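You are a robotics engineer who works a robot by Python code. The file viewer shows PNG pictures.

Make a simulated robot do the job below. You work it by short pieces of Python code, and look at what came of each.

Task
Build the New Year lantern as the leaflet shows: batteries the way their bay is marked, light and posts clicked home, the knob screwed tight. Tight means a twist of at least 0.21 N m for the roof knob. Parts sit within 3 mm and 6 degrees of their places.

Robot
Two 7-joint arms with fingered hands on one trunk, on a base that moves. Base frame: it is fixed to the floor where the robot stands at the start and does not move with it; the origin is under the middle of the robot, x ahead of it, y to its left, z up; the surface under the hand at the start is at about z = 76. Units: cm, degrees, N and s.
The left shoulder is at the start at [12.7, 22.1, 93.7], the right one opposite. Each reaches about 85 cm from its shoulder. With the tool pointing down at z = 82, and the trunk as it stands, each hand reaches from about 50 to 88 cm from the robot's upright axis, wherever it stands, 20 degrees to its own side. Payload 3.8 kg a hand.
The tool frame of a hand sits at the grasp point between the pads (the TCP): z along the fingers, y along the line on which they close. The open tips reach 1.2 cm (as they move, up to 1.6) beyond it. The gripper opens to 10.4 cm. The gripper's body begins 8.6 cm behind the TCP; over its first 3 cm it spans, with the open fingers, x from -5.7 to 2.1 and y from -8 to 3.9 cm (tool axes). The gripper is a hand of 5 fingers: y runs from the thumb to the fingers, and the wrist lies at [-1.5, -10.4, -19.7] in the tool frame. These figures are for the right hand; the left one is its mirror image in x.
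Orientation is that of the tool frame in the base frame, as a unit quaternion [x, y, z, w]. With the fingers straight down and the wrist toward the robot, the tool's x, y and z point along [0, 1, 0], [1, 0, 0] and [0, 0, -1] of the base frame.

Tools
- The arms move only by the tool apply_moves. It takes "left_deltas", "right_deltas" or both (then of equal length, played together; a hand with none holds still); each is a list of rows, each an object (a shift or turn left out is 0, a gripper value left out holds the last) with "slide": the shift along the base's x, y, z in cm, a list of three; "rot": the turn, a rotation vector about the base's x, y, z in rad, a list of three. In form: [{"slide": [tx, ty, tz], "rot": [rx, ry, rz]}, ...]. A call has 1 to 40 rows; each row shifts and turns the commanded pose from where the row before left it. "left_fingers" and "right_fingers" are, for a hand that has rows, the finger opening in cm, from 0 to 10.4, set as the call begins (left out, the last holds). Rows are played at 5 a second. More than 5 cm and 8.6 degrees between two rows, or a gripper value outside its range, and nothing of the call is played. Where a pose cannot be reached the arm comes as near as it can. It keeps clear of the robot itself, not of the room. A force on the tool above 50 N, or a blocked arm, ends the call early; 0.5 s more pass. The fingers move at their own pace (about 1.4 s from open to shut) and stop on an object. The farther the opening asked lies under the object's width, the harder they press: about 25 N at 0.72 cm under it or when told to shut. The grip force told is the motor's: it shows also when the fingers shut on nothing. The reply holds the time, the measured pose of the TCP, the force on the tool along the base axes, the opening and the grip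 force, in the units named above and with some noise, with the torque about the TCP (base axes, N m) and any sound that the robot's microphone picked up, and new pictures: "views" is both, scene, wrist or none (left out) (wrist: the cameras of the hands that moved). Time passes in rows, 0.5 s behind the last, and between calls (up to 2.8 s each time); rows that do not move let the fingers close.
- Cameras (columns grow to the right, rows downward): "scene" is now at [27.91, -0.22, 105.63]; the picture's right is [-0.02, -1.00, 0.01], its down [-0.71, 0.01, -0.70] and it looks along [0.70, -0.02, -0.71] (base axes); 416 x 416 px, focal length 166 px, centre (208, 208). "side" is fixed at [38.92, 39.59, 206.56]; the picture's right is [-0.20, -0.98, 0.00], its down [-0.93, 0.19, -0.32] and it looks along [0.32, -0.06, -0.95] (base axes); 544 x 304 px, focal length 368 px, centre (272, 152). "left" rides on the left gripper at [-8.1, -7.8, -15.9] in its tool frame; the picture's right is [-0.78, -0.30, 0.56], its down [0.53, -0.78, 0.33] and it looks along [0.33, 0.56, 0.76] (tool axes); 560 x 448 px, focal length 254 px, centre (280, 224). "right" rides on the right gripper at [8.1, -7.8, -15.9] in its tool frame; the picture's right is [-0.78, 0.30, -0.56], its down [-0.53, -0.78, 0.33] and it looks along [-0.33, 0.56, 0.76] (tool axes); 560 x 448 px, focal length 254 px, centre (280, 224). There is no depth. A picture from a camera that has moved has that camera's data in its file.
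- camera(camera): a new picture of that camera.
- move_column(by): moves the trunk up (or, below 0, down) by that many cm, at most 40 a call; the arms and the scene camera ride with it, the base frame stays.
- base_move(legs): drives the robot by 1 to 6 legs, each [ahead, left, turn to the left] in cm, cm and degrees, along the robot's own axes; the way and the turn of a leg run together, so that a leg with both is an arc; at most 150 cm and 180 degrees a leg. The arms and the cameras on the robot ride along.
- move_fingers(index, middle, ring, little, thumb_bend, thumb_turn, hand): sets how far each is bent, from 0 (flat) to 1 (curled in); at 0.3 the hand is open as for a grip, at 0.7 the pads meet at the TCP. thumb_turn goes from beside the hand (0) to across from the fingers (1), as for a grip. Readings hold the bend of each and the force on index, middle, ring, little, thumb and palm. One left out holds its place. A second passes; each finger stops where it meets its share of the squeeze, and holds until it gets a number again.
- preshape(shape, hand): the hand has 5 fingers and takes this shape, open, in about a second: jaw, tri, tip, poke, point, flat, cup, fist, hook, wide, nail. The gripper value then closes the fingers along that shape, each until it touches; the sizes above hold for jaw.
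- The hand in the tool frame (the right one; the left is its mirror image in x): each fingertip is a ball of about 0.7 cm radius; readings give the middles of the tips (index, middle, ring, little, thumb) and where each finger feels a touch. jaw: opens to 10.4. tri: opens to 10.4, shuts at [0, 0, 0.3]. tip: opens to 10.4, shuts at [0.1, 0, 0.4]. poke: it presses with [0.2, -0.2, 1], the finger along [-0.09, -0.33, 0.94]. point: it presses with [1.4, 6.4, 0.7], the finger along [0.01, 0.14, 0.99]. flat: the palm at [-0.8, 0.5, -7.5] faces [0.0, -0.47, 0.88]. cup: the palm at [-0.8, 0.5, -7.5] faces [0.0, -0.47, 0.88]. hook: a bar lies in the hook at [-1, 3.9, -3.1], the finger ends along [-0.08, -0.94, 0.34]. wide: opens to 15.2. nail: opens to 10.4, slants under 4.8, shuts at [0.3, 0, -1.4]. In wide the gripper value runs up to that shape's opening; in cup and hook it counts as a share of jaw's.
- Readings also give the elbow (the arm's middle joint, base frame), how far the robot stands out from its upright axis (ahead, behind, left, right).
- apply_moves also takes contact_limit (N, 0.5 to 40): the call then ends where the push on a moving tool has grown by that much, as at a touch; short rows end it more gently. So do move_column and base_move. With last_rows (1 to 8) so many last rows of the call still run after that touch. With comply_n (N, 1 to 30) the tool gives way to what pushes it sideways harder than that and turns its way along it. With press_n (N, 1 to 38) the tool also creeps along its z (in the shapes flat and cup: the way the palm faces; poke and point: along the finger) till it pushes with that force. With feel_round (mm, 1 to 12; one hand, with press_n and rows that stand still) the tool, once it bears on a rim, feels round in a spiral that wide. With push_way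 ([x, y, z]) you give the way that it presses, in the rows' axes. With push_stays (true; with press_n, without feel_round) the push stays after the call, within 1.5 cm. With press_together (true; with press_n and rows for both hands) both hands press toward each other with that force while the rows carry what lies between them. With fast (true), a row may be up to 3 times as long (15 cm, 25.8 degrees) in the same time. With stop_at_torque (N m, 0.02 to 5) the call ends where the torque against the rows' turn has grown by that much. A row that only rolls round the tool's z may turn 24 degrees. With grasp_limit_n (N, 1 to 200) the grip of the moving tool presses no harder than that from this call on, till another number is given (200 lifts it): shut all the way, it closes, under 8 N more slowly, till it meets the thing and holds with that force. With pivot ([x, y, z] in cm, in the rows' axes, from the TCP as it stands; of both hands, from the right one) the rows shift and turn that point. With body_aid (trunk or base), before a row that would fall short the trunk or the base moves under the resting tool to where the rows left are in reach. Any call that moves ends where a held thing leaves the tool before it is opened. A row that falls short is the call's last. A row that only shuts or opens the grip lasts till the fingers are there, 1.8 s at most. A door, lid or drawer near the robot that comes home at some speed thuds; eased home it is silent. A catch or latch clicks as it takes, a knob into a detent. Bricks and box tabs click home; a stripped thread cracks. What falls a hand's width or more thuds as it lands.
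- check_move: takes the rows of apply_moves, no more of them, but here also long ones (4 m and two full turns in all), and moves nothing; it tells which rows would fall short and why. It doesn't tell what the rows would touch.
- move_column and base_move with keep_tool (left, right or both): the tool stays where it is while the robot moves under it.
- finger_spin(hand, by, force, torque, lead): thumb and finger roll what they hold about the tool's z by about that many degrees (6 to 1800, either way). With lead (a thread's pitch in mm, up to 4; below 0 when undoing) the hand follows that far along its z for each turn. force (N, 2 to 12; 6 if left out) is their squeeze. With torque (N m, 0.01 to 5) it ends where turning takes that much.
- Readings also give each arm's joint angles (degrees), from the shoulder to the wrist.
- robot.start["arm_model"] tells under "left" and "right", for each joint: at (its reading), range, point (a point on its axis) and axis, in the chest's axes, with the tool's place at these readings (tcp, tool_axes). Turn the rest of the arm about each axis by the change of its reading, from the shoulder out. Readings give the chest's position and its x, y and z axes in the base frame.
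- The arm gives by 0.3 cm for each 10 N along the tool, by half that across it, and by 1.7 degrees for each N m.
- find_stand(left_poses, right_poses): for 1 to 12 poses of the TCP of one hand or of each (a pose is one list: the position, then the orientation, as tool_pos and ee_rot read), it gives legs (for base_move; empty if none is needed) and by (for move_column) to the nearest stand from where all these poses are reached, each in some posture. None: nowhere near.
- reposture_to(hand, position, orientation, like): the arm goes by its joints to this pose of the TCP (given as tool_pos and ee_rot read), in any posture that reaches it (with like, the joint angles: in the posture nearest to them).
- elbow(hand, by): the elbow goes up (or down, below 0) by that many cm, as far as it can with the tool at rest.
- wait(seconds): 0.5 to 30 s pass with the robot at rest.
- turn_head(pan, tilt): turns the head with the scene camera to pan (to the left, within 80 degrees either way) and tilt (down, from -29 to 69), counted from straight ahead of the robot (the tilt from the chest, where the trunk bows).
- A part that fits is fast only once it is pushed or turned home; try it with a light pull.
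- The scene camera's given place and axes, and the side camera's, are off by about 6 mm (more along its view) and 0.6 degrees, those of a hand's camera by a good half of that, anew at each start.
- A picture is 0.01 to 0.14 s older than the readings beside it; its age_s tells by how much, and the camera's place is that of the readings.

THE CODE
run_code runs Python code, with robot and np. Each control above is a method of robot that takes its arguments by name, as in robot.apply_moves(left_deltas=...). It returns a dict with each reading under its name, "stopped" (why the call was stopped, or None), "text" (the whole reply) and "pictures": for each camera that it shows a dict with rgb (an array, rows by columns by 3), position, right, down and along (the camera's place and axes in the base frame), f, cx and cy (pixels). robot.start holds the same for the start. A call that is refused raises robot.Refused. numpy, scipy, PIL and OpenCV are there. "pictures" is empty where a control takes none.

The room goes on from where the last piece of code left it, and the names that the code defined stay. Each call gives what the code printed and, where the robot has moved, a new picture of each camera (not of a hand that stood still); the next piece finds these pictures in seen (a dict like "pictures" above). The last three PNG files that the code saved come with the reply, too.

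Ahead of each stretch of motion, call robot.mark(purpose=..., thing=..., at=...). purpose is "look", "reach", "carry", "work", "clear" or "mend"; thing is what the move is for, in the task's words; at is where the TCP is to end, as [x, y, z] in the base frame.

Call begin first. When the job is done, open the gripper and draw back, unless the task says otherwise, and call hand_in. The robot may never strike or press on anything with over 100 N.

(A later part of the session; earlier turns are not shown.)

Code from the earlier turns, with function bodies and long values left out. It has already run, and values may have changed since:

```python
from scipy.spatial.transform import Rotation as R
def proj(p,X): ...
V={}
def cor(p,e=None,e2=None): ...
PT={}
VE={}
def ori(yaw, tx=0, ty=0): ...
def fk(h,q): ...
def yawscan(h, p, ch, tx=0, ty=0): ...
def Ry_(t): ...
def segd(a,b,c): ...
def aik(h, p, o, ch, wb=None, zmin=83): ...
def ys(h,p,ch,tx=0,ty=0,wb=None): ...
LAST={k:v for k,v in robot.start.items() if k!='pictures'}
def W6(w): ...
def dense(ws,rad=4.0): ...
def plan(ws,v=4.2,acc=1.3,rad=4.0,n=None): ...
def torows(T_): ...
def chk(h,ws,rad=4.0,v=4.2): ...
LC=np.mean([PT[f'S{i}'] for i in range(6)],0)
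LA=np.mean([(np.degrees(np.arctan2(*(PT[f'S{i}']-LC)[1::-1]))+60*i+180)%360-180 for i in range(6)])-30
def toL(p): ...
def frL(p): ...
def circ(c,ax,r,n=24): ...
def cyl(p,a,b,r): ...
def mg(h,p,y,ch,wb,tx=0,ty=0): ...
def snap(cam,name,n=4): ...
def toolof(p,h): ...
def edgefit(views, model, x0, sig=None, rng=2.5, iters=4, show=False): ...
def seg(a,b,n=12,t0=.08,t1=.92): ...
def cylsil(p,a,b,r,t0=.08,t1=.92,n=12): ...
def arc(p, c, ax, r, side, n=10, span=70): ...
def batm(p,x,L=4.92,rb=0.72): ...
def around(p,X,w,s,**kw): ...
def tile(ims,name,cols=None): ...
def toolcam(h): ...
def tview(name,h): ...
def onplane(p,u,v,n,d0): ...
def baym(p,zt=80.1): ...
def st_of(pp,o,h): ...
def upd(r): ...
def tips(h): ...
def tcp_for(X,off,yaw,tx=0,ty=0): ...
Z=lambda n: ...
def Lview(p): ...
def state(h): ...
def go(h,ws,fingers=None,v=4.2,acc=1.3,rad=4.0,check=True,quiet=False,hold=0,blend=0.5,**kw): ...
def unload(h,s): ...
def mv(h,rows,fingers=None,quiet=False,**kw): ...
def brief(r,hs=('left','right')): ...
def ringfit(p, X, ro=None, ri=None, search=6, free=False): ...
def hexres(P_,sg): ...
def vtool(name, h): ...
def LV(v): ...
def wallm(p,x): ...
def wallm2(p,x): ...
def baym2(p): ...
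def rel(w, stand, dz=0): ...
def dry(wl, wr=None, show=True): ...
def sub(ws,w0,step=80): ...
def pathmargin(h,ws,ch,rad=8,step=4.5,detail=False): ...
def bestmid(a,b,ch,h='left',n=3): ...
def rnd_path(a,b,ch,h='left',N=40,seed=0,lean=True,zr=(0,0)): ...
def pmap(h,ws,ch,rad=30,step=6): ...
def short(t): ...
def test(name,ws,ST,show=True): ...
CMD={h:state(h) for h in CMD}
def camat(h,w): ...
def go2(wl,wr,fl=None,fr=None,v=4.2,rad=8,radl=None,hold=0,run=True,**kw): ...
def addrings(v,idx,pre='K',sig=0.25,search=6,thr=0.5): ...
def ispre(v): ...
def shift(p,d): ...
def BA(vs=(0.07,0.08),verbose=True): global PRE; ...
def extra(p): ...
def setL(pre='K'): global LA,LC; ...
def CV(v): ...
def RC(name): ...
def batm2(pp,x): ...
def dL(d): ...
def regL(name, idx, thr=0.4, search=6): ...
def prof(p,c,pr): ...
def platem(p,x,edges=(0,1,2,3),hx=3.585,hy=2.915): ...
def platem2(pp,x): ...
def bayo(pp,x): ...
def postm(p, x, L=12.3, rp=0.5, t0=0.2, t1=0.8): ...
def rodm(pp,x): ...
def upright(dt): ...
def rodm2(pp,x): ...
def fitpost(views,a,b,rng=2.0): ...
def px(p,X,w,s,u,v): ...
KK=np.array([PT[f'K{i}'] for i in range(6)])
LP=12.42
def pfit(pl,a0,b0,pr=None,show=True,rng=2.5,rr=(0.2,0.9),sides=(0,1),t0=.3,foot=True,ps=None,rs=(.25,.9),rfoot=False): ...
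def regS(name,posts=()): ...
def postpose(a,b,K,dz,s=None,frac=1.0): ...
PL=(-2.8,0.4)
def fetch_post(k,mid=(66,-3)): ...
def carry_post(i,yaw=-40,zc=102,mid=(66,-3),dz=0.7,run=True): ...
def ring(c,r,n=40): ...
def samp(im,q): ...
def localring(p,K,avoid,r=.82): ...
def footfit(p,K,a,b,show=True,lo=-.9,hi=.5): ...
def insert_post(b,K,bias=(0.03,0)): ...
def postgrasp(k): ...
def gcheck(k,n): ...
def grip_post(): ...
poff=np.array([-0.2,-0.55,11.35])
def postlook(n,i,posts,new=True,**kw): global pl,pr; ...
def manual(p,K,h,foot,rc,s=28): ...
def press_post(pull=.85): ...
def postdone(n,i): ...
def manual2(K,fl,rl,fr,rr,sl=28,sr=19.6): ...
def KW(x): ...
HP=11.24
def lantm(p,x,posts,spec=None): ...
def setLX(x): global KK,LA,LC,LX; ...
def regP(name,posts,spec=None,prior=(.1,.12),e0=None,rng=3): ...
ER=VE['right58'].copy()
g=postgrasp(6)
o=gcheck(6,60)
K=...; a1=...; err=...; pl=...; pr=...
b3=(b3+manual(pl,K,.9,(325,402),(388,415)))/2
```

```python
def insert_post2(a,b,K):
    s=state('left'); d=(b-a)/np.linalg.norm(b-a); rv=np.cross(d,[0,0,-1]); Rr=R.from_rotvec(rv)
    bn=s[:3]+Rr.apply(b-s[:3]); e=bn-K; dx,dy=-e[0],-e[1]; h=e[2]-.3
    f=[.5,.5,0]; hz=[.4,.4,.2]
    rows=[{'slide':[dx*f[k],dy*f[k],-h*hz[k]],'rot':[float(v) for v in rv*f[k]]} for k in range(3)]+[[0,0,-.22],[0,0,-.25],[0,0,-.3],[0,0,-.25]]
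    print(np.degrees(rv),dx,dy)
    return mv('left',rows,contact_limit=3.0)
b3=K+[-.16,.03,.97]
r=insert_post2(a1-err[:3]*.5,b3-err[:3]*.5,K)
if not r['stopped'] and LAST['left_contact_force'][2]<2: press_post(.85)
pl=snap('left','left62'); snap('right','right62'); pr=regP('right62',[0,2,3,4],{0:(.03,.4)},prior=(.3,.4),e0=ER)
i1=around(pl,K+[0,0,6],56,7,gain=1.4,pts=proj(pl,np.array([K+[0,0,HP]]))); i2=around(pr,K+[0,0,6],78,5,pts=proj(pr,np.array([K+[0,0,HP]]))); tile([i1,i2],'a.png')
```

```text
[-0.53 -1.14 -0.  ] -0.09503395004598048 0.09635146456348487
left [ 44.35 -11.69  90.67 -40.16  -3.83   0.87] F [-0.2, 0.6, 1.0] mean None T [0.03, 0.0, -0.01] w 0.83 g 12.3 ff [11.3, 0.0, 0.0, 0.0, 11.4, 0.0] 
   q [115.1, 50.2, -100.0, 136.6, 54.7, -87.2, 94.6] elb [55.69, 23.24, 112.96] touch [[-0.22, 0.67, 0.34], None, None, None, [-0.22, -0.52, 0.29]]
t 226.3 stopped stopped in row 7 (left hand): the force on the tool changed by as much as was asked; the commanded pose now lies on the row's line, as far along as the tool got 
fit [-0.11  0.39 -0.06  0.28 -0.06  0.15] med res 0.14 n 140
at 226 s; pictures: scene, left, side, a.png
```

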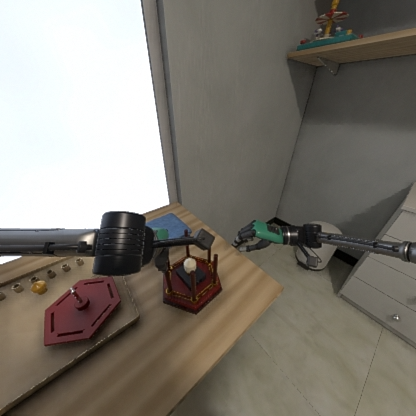

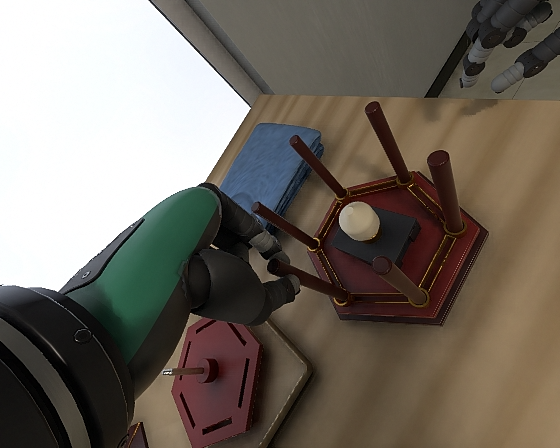

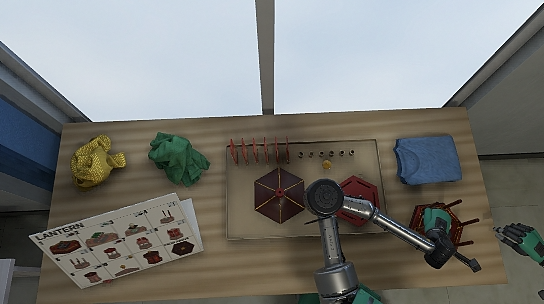

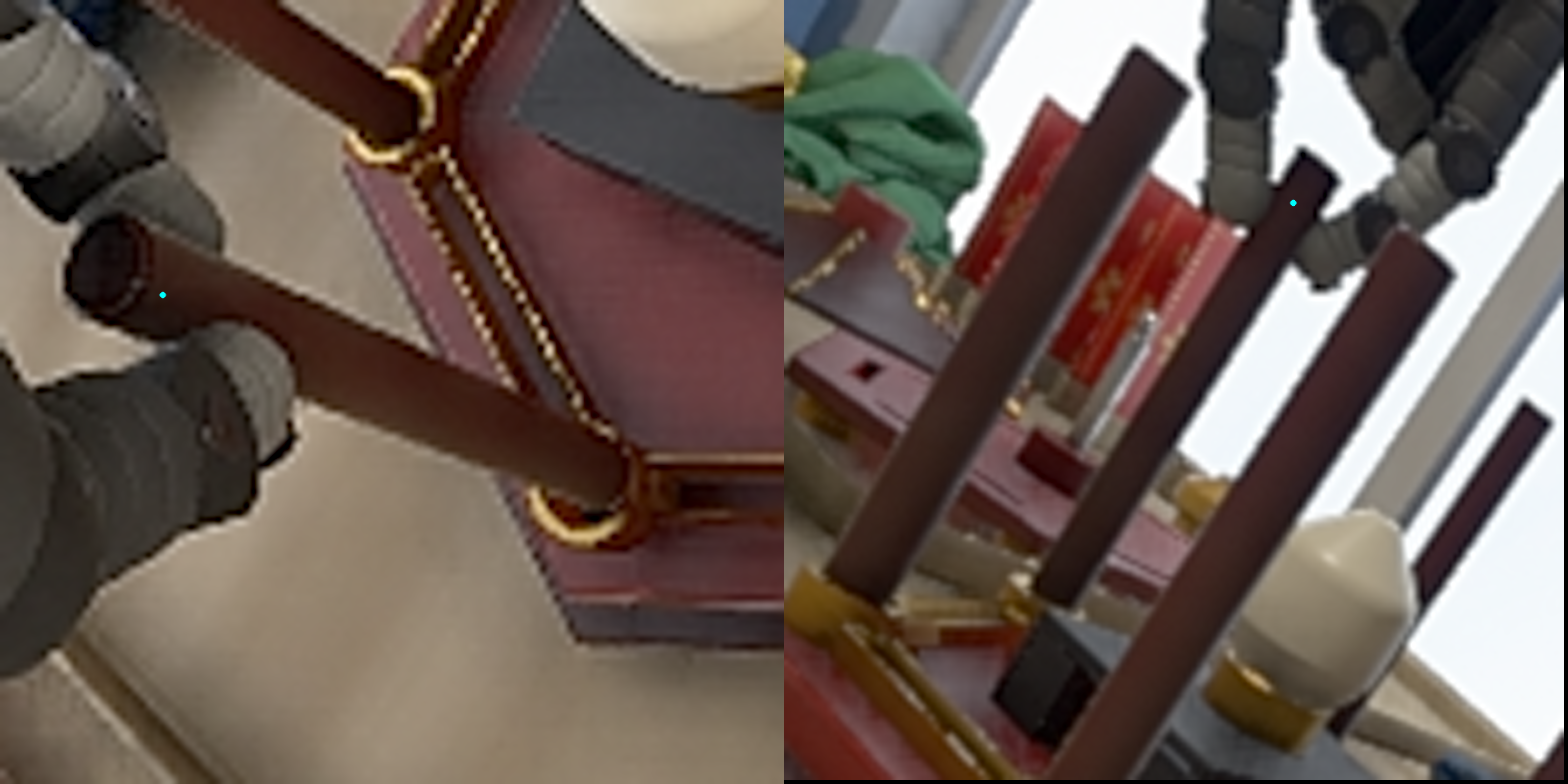

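```python
pl=regP('left62',[2,3,4],rng=3)
tile([around(pl,K,14,28,gain=2.0),around(pr,K,20,19.6,gain=1.5),around(pl,K,14,28,gain=2.0,lines=[proj(pl,ring(K,.82))]),around(pr,K,20,19.6,gain=1.5,lines=[proj(pr,ring(K,.95))])],'a.png',2)
```

```text
fit [ 0.06 -0.13  0.05 -0.03 -0.1  -0.01] med res 0.15 n 88
at 226 s; pictures: a.png
```

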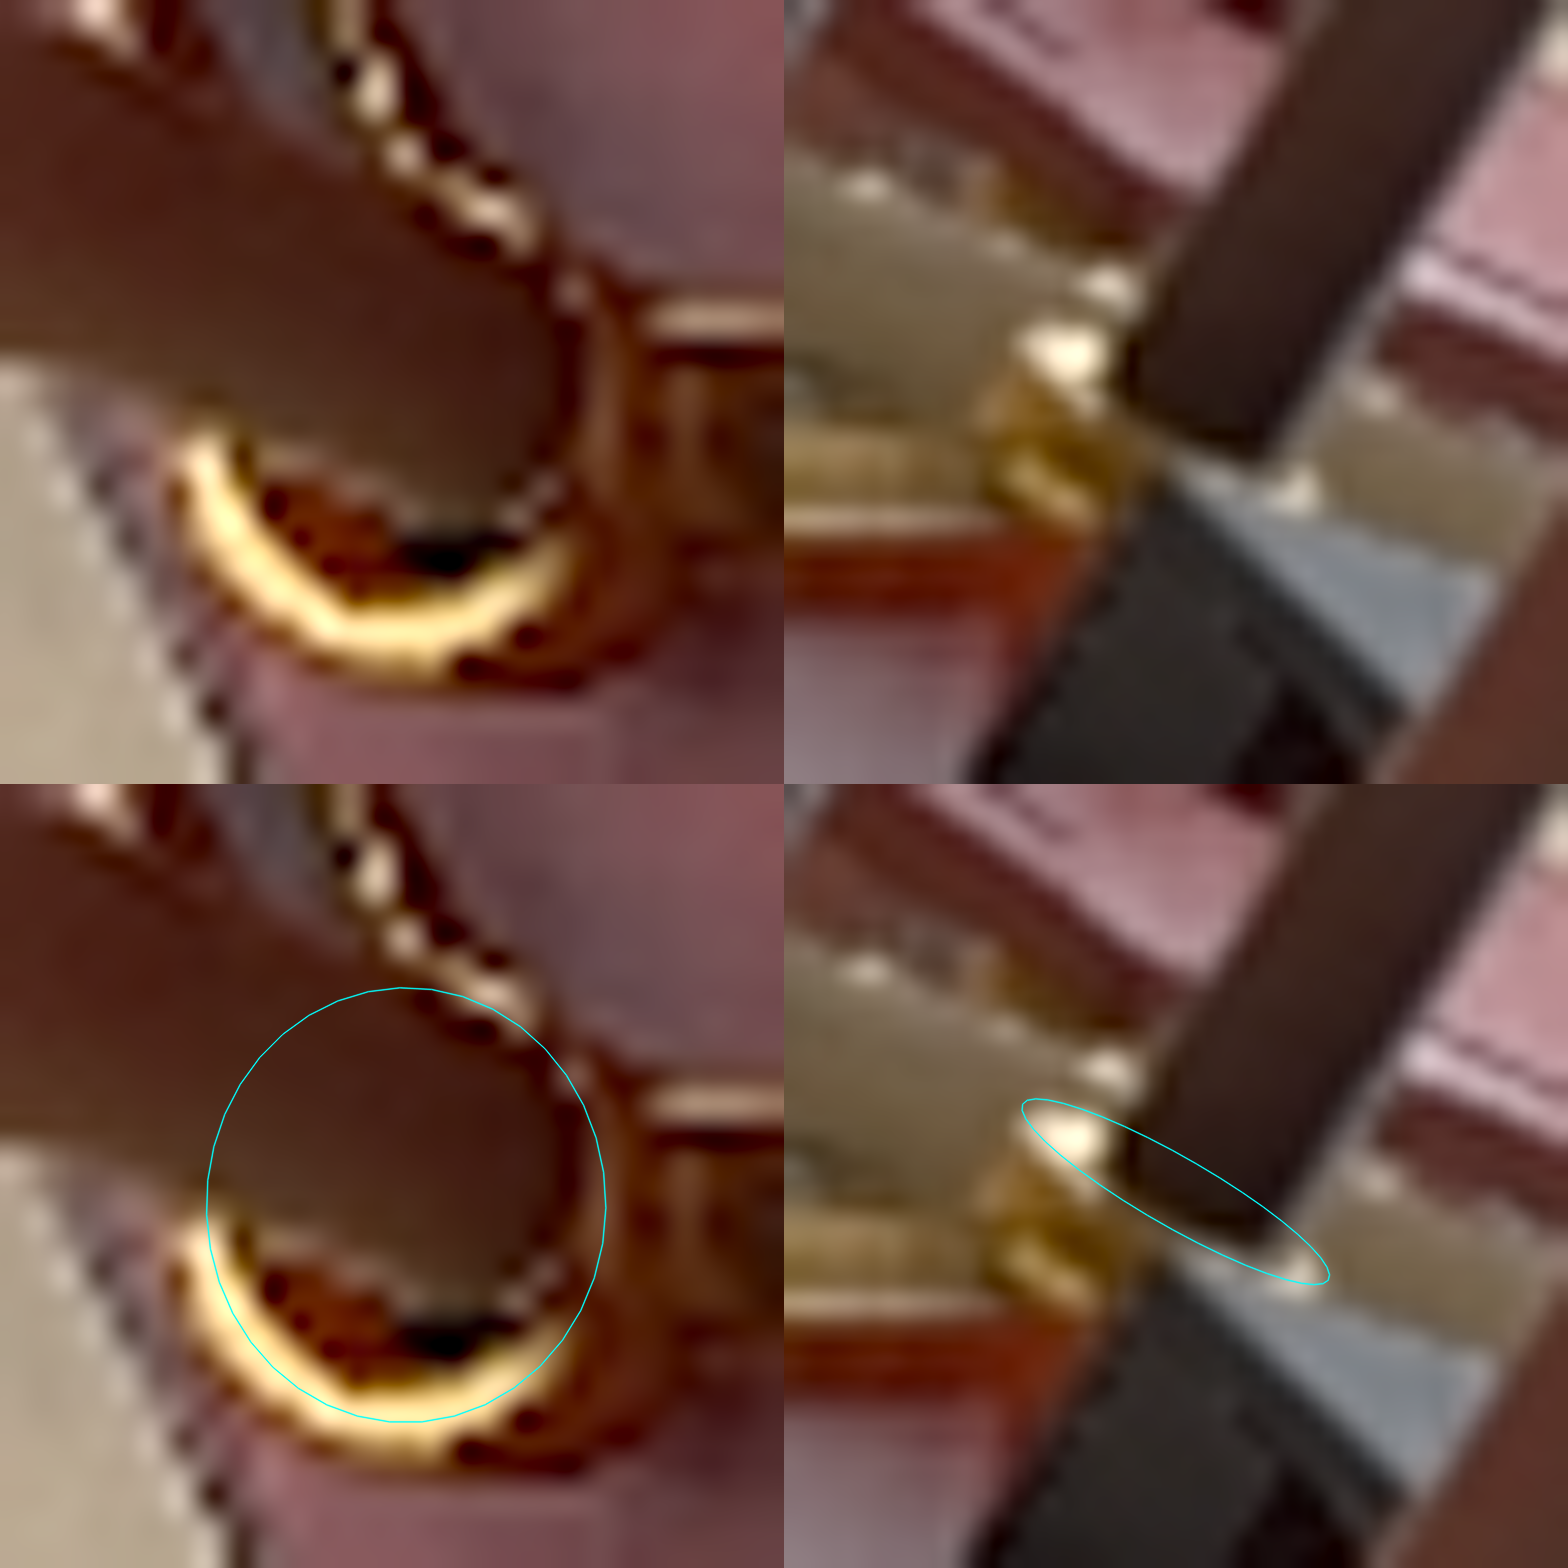

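```python
e=manual(pl,K,0,(432,378),(398,421))-K; print(e)
robot.mark(purpose='carry',thing='post',at=[44.4,-11.5,89.5])
r=mv('left',[[-e[0]*.3,-e[1]*.3,.15],[-e[0]*.7,-e[1]*.7,0],[0,0,-.15],[0,0,-.25],[0,0,-.25],[0,0,-.3]],contact_limit=3.0)
if not r['stopped'] and LAST['left_contact_force'][2]<2: press_post(.85)
pl=snap('left','left63'); snap('right','right63'); pr=regP('right63',[0,2,3,4],{0:(.03,.4)},prior=(.3,.4),e0=ER)
i1=around(pl,K+[0,0,6],56,7,gain=1.4,pts=proj(pl,np.array([K+[0,0,HP]]))); i2=around(pr,K+[0,0,6],78,5,pts=proj(pr,np.array([K+[0,0,HP]]))); tile([i1,i2],'a.png')
```

```text
[-0.06 -0.21  0.  ]
left [ 44.32 -11.4   89.78 -40.02  -3.84   0.91] F [0.2, -0.4, -0.2] mean None T [-0.01, 0.01, -0.01] w 0.87 g 11.8 ff [11.0, 0.0, 0.0, 0.1, 10.8, 0.0] 
   q [114.0, 50.6, -100.8, 137.2, 53.0, -87.0, 95.2] elb [55.75, 23.54, 112.4] touch [[-0.14, 0.62, 0.34], None, None, None, [-0.04, -0.51, 0.3]]
t 228.0 stopped None 
left [ 44.4  -11.57  89.24 -39.98  -4.34   0.65] F [-0.1, -0.7, 1.3] mean None T [-0.01, 0.01, 0.02] w 0.77 g 12.1 ff [11.8, 0.0, 0.0, 0.0, 9.9, 0.1] 
   q [113.0, 50.6, -101.1, 137.1, 51.2, -86.7, 95.7] elb [55.78, 23.18, 112.0] touch [[-0.04, 0.69, 0.29], None, None, None, [-0.07, -0.43, 0.31]]
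t 229.7 stopped stopped in row 6 (left hand): the force on the tool changed by as much as was asked; the commanded pose now lies on the row's line, as far along as the tool got {'heard': 'snap'}
HEARD snap
fit [-0.11  0.39 -0.08  0.27 -0.04  0.18] med res 0.19 n 136
at 230 s; pictures: scene, left, side, a.png
```

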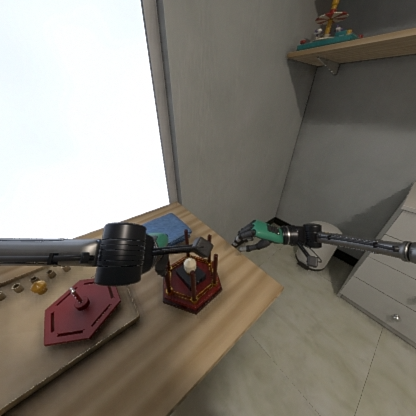

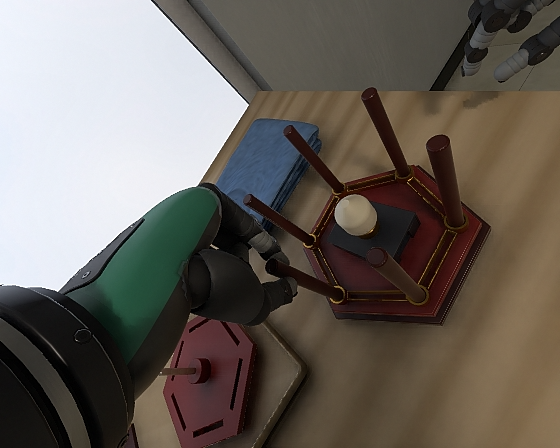

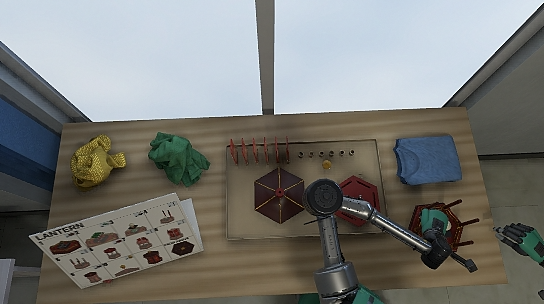

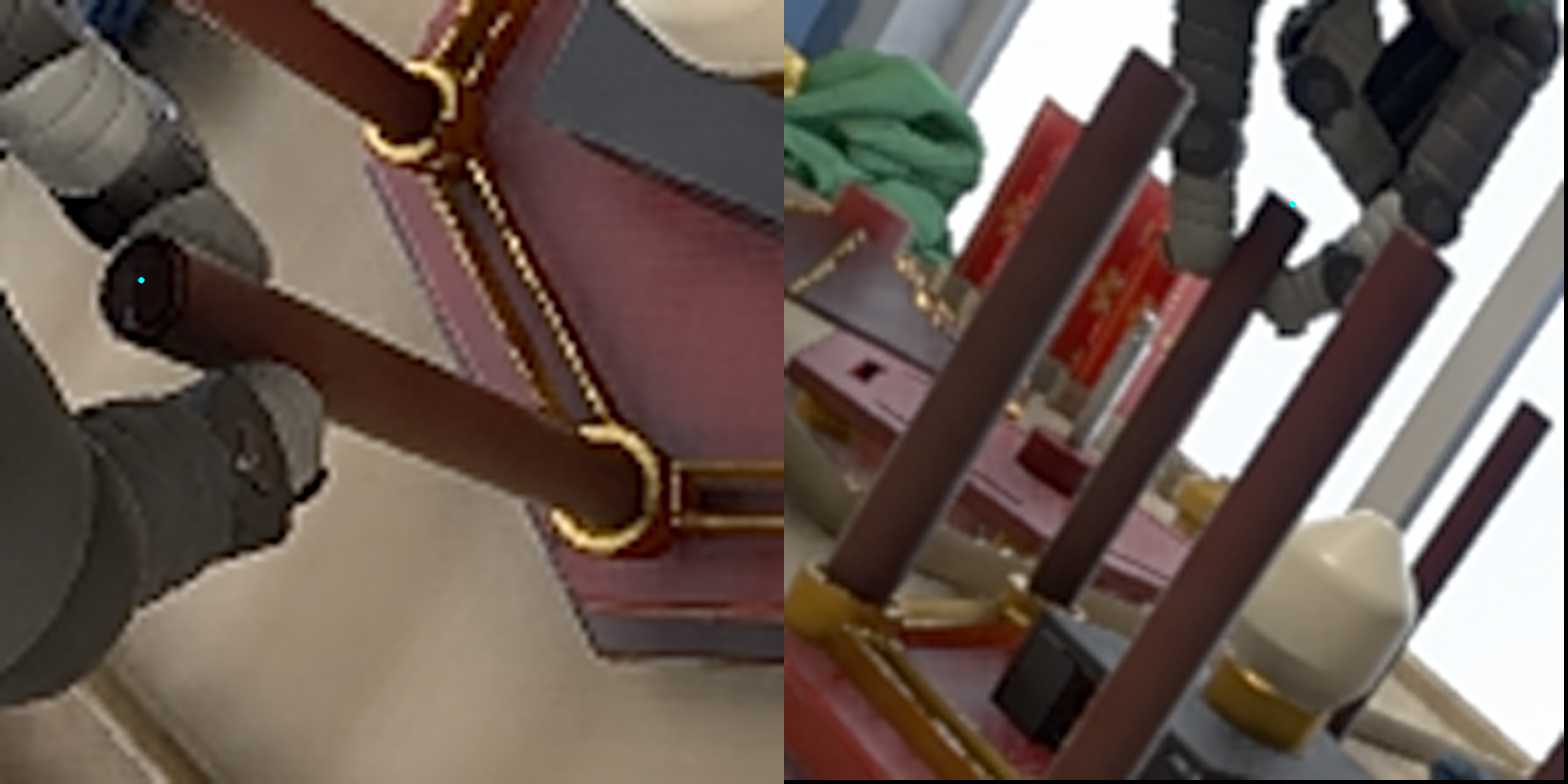

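```python
TC=np.array([58.7,5.55,78.05])
ims=[]
for n in ['left58','left61','left40','left49']:
    p=CV(n) if n in VE else cor(V[n]); ims.append(around(p,TC+[0,0,1.5],75,6,gain=1.5,pts=proj(p,np.array([PT[f'T{i}'] for i in range(6)]+[PT['stud']]))))
tile(ims,'a.png',2)
around(CV('right58'),TC+[0,0,2],60,10,gain=1.3,name='b.png');
```

```text
b.png origin 79 64 scale 10
at 230 s; pictures: a.png, b.png
```

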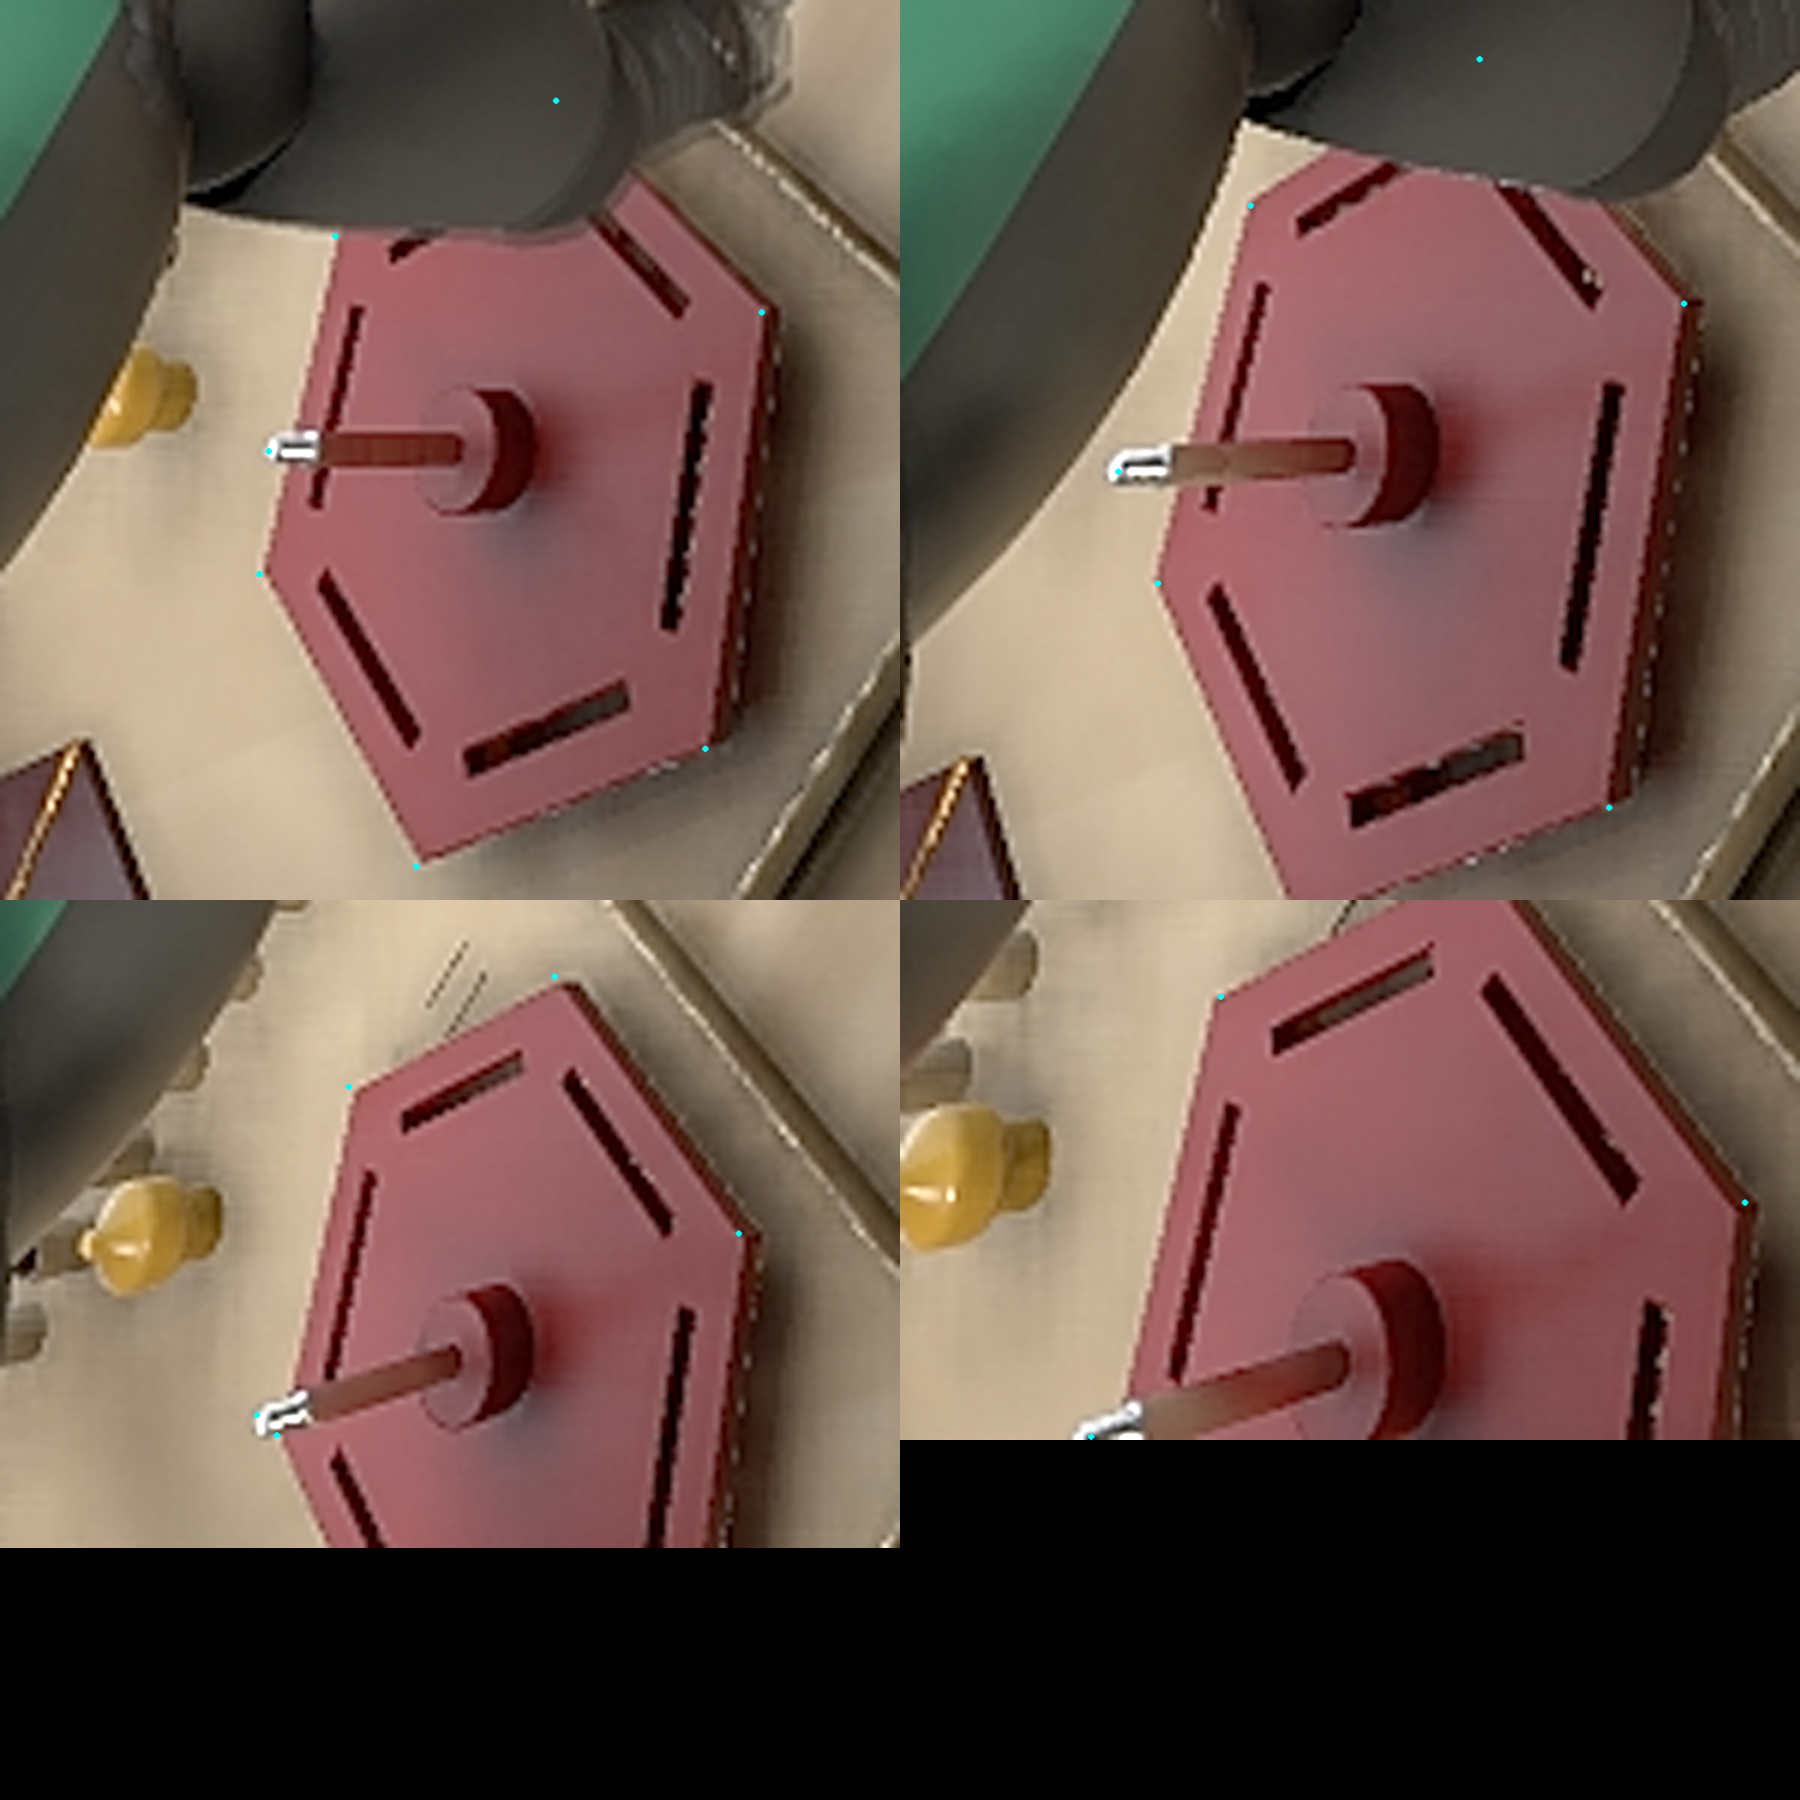

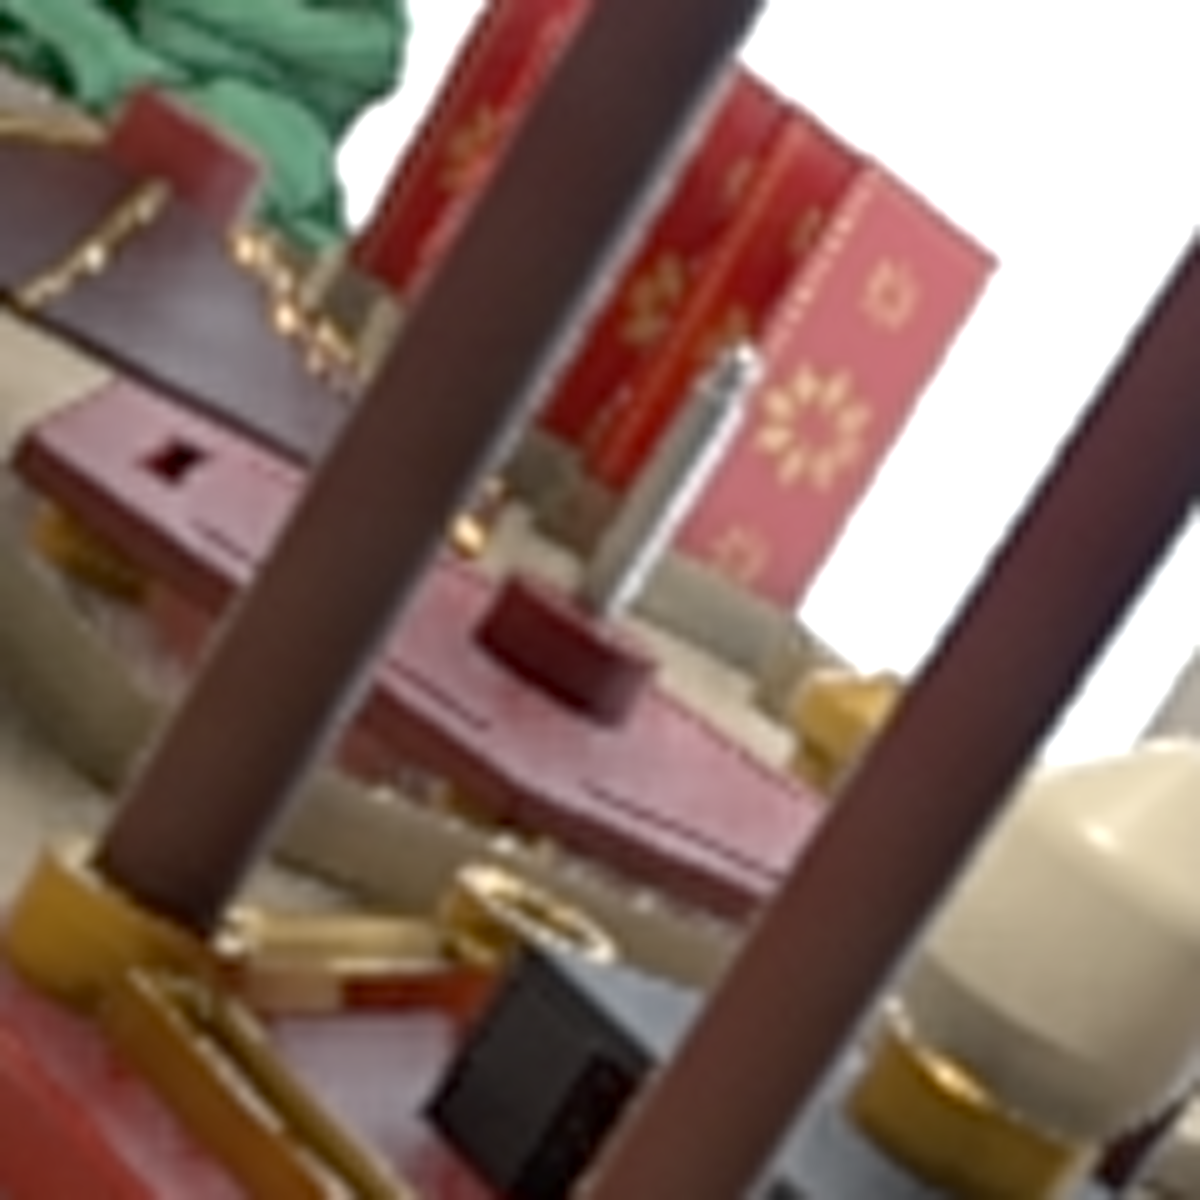

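```python
SH=dict(R=9.3,d=6.5,L=5.2,w=.6,hr=1.5,hh=1.5,sr=.36,sh=7.5,th=.8)
def plate_lines(p,C,Rm,sh=None,edges=range(6),slots=range(6),hub=True,stud=True,ends=True):
    sh=sh or SH; W=lambda X:Rm.apply(X)+C; L=[]
    u=lambda a:np.array([np.cos(np.radians(a)),np.sin(np.radians(a)),0])
    for k in edges: L.append(proj(p,W(seg(sh['R']*u(60*k),sh['R']*u(60*k+60),10,.08,.92))))
    for k in slots:
        n=u(60*k+30); t=u(60*k+120)
        for sg in (-1,1):
            c=n*(sh['d']+sg*sh['w']/2); L.append(proj(p,W(seg(c-t*sh['L']/2,c+t*sh['L']/2,8,.1,.9))))
            if ends: c=n*sh['d']+sg*t*sh['L']/2; L.append(proj(p,W(seg(c-n*sh['w']/2,c+n*sh['w']/2,2,.35,.65))))
    z=Rm.apply([0,0,1])
    if hub: L+=[arc(p,C,z,sh['hr'],1,10,70),arc(p,C+z*sh['hh'],z,sh['hr'],1,10,70)]+cylsil(p,C,C+z*sh['hh'],sh['hr'],.2,.8,3)
    if stud: L+=cylsil(p,C+z*sh['hh'],C+z*sh['sh'],sh['sr'],.1,.65,8)
    return L
Rz=lambda a:R.from_euler('z',a,degrees=True)
keys=['R','d','L','w','hr','hh','sr']
vs=[CV('left61'),cor(V['left58']),cor(V['left40']),CV('left49')]
for i,v in enumerate(vs): v['i']=i
vis={0:([0,2,3,4],[0,2,3,4]),1:([0,2,3],[0,2,3]),2:([0,4,5],[0,4,5]),3:([4,5],[4,5])}
vis={0:([0,1,2,3],[0,1,2,3]),1:([0,1,2,3],[0,1,2,3]),2:([0,3,4,5],[0,3,4,5]),3:([4,5,0],[4,5,0])}
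def m(p,x):
    sh=dict(SH); sh.update(zip(keys,x[4:11])); i=p['i']; o=np.r_[x[11+2*(i-1):13+2*(i-1)],0] if i else np.zeros(3)
    return plate_lines(p,x[:3]+o,Rz(x[3]),sh,*vis[i])
x0=np.r_[58.7,5.5,78.05,-9.3,[SH[k] for k in keys],np.zeros(6)]
x=edgefit(vs,m,x0,sig=[1,1,.1,2]+[1]*7+[.3]*6,rng=2.2,iters=6)
SH.update(zip(keys,x[4:11])); TX=x[:4].copy(); print(SH)
tile([around(p,TC+[0,0,1.5],75,6,gain=1.5,lines=m(p,x)) for p in vs[:2]],'a.png',2)
```

```text
fit [57.79  4.9  79.18 -9.36  8.93  6.25  5.26  0.58  1.42  1.56  0.38 -0.05  0.05 -0.14 -0.18  0.3   0.09] med res 0.1 n 588
{'R': np.float64(8.932407081451183), 'd': np.float64(6.248720060686289), 'L': np.float64(5.261371137657083), 'w': np.float64(0.583241077615003), 'hr': np.float64(1.415852246664745), 'hh': np.float64(1.5604205134931053), 'sr': np.float64(0.3804260083059434), 'sh': 7.5, 'th': 0.8}
at 230 s; pictures: a.png
```

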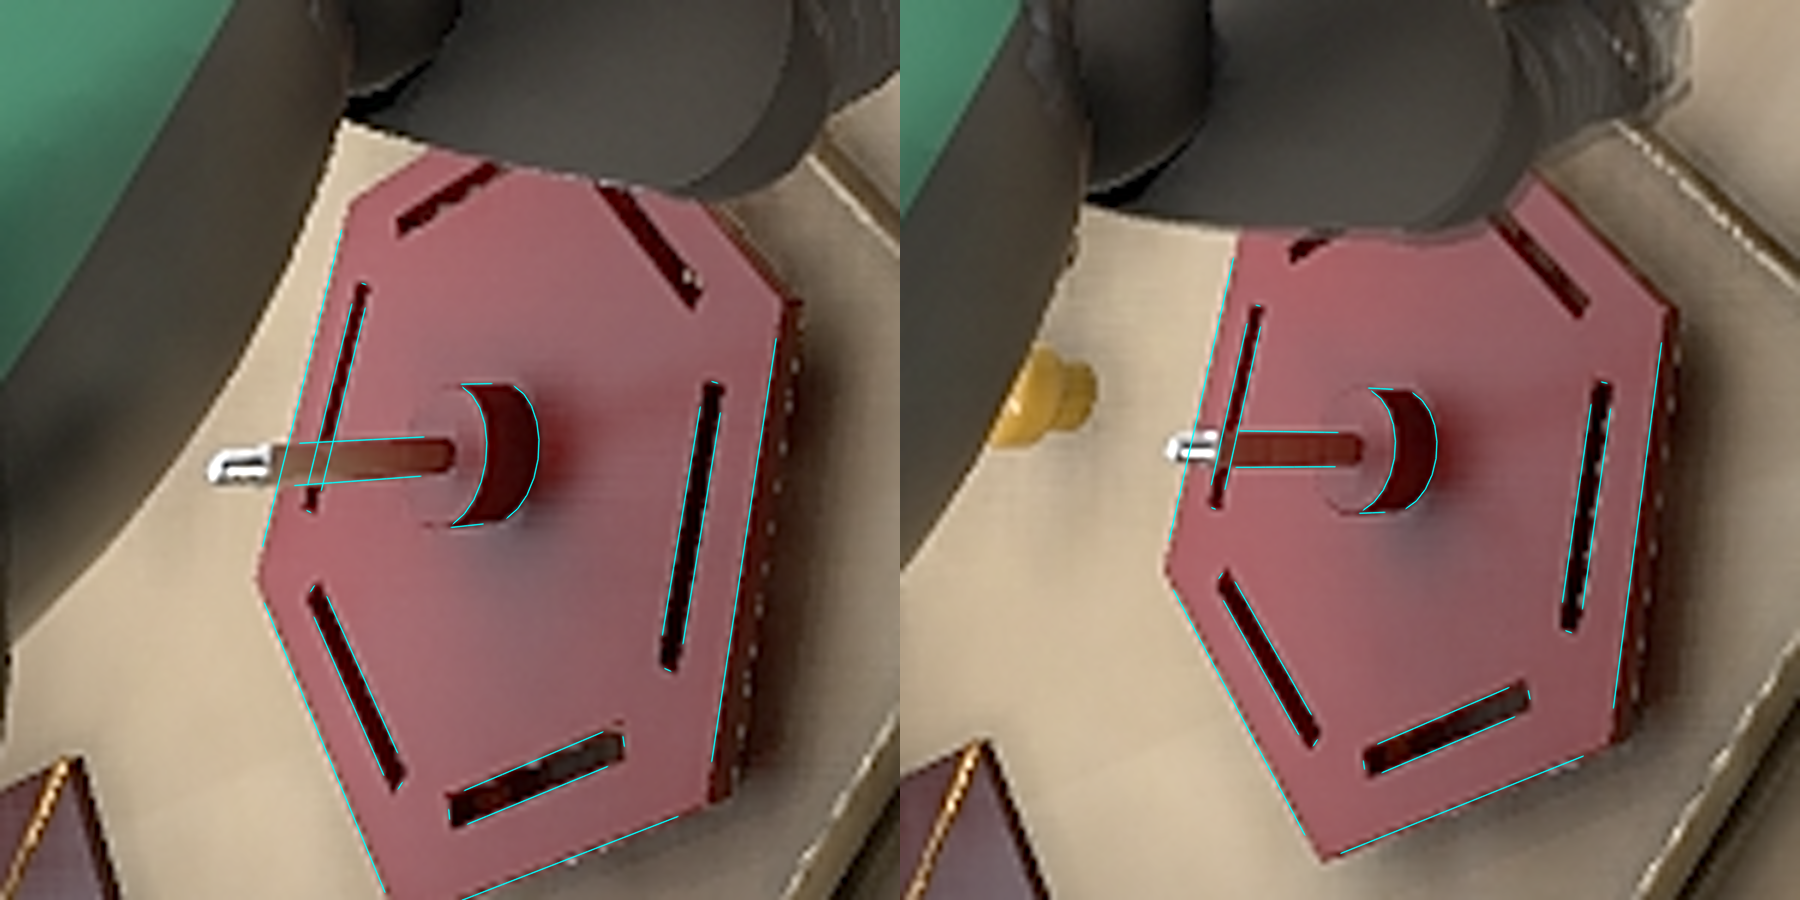

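```python
keys=['R','L','w','hr','hh','sr']; SH.update(R=9.285,d=6.495,L=5.47,w=.6,hr=1.47,hh=1.62,sr=.39)
def m(p,x):
    sh=dict(SH); sh.update(zip(keys,x[4:10])); i=p['i']; o=np.r_[x[10+2*(i-1):12+2*(i-1)],0] if i else np.zeros(3)
    return plate_lines(p,x[:3]+o,Rz(x[3]),sh,*vis[i])
x=edgefit(vs,m,np.r_[58.7,5.55,78.05,-9.36,[SH[k] for k in keys],np.zeros(6)],sig=[1,1,.1,2]+[1]*6+[.3]*6,rng=2.2,iters=6)
SH.update(zip(keys,map(float,x[4:10]))); TX=x[:4].copy(); print(SH,TX)
c=state('left')
for y0 in (-14,-74):
    y1=y0+(-26.2 if y0==-14 else 33.8)
    chk('left',[c+[0,0,6,0,0,0],(58.7,5.5,93,y0,0,0),(58.7,5.5,79.4,y0,0,0)],rad=[3,3])
    chk('left',[c+[0,0,6,0,0,0],(58.7,5.5,93,y0,0,0),(58.7,5.5,79.4,y0,0,0),(58.7,5.5,96,y0,0,0),(43.7,-19.3,97,y1,0,0),(43.7,-19.3,92,y1,0,0)],rad=[3,3,1,3,2])
```

```text
fit [58.85  5.64 78.   -9.34  9.28  5.47  0.61  1.47  1.62  0.39 -0.19 -0.15 -0.36  0.02  0.03  0.24] med res 0.1 n 591
{'R': 9.276006442456545, 'd': 6.495, 'L': 5.469399437311027, 'w': 0.6084398388718956, 'hr': 1.471904853191951, 'hh': 1.6212166641639865, 'sr': 0.3931998295878234, 'sh': 7.5, 'th': 0.8} [58.85  5.64 78.   -9.34]
10 rows: every row is in reach 
21 rows: every row is in reach 
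10 rows: every row is in reach 
21 rows: every row is in reach
at 230 s; pictures: scene, side
```

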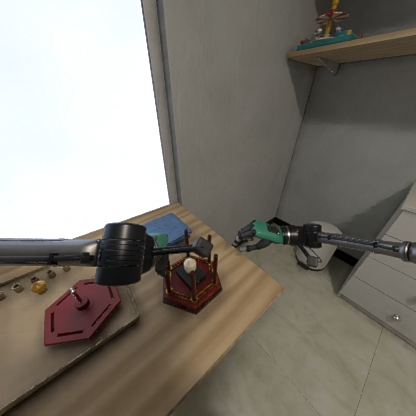

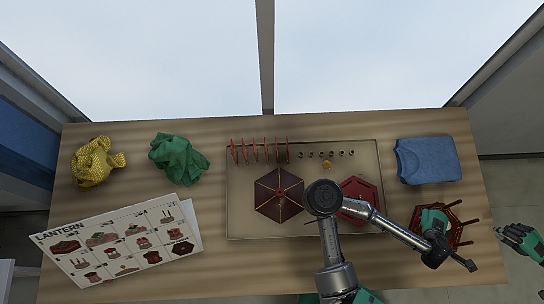

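```python
c=CMD['left'].copy(); TC=np.array([58.75,5.6,78.0])
robot.mark(purpose='clear',thing='post',at=[float(c[0]),float(c[1]),float(c[2]+4)])
mv('left',Z(1),fingers=2.8,quiet=True)
robot.mark(purpose='reach',thing='top plate',at=[58.75,5.6,79.45])
r=go('left',[c+[0,0,5.5,0,0,0],(TC[0],TC[1],95,-14,0,0),(TC[0],TC[1],89,-14,0,0)],rad=[3,4],v=4.4,acc=1.0,quiet=True)
r=upd(robot.preshape(shape='tri',hand='left')); print(LAST['left_fingertips'])
r=go('left',[(TC[0],TC[1],82.5,-14,0,0)],fingers=4.6,v=3,acc=.8,hold=3,blend=0); print(LAST['left_fingertips'])
pl=snap('left','left64'); ps=snap('scene','scene64'); snap('right','right64'); pr=regP('right64',[0,2,3,4,5],{0:(.03,.4)},prior=(.3,.4),e0=ER)
tile([around(pl,TC,130,3.4,gain=1.3,lines=plate_lines(pl,TC,Rz(-9.34)),pts=proj(pl,tips('left'))),around(pr,TC+[0,0,5],55,8,gain=1.3)],'a.png')
```

```text
[[-0.83, 5.85, 0.37], [0.84, 5.18, 0.32], [2.46, -0.69, -5.52], [3.56, -0.8, -6.27], [-0.01, -5.82, 0.18]]
err [ 0.09 -0.06  0.02 -0.13  0.03 -0.11]
left [ 58.84   5.54  82.52 -14.13   0.03  -0.11] F [0.6, -0.7, -0.2] mean [0.12, -0.4, -0.17] T [0.0, 0.0, -0.01] w 4.49 g 0.0 ff [0.0, 0.0, 0.0, 0.2, 0.0, 0.0] 
   q [100.4, 90.2, -102.8, 138.9, 41.5, -77.6, 89.3] elb [49.8, 41.84, 108.32] touch None
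t 237.1 stopped None 
[[-0.91, 3.1, 0.43], [0.91, 2.93, 0.45], [2.46, -0.69, -5.52], [3.62, -0.79, -6.14], [0.0, -3.02, 0.3]]
fit [-0.12  0.43 -0.09  0.36 -0.01  0.13] med res 0.19 n 158
at 237 s; pictures: scene, left, side, a.png
```

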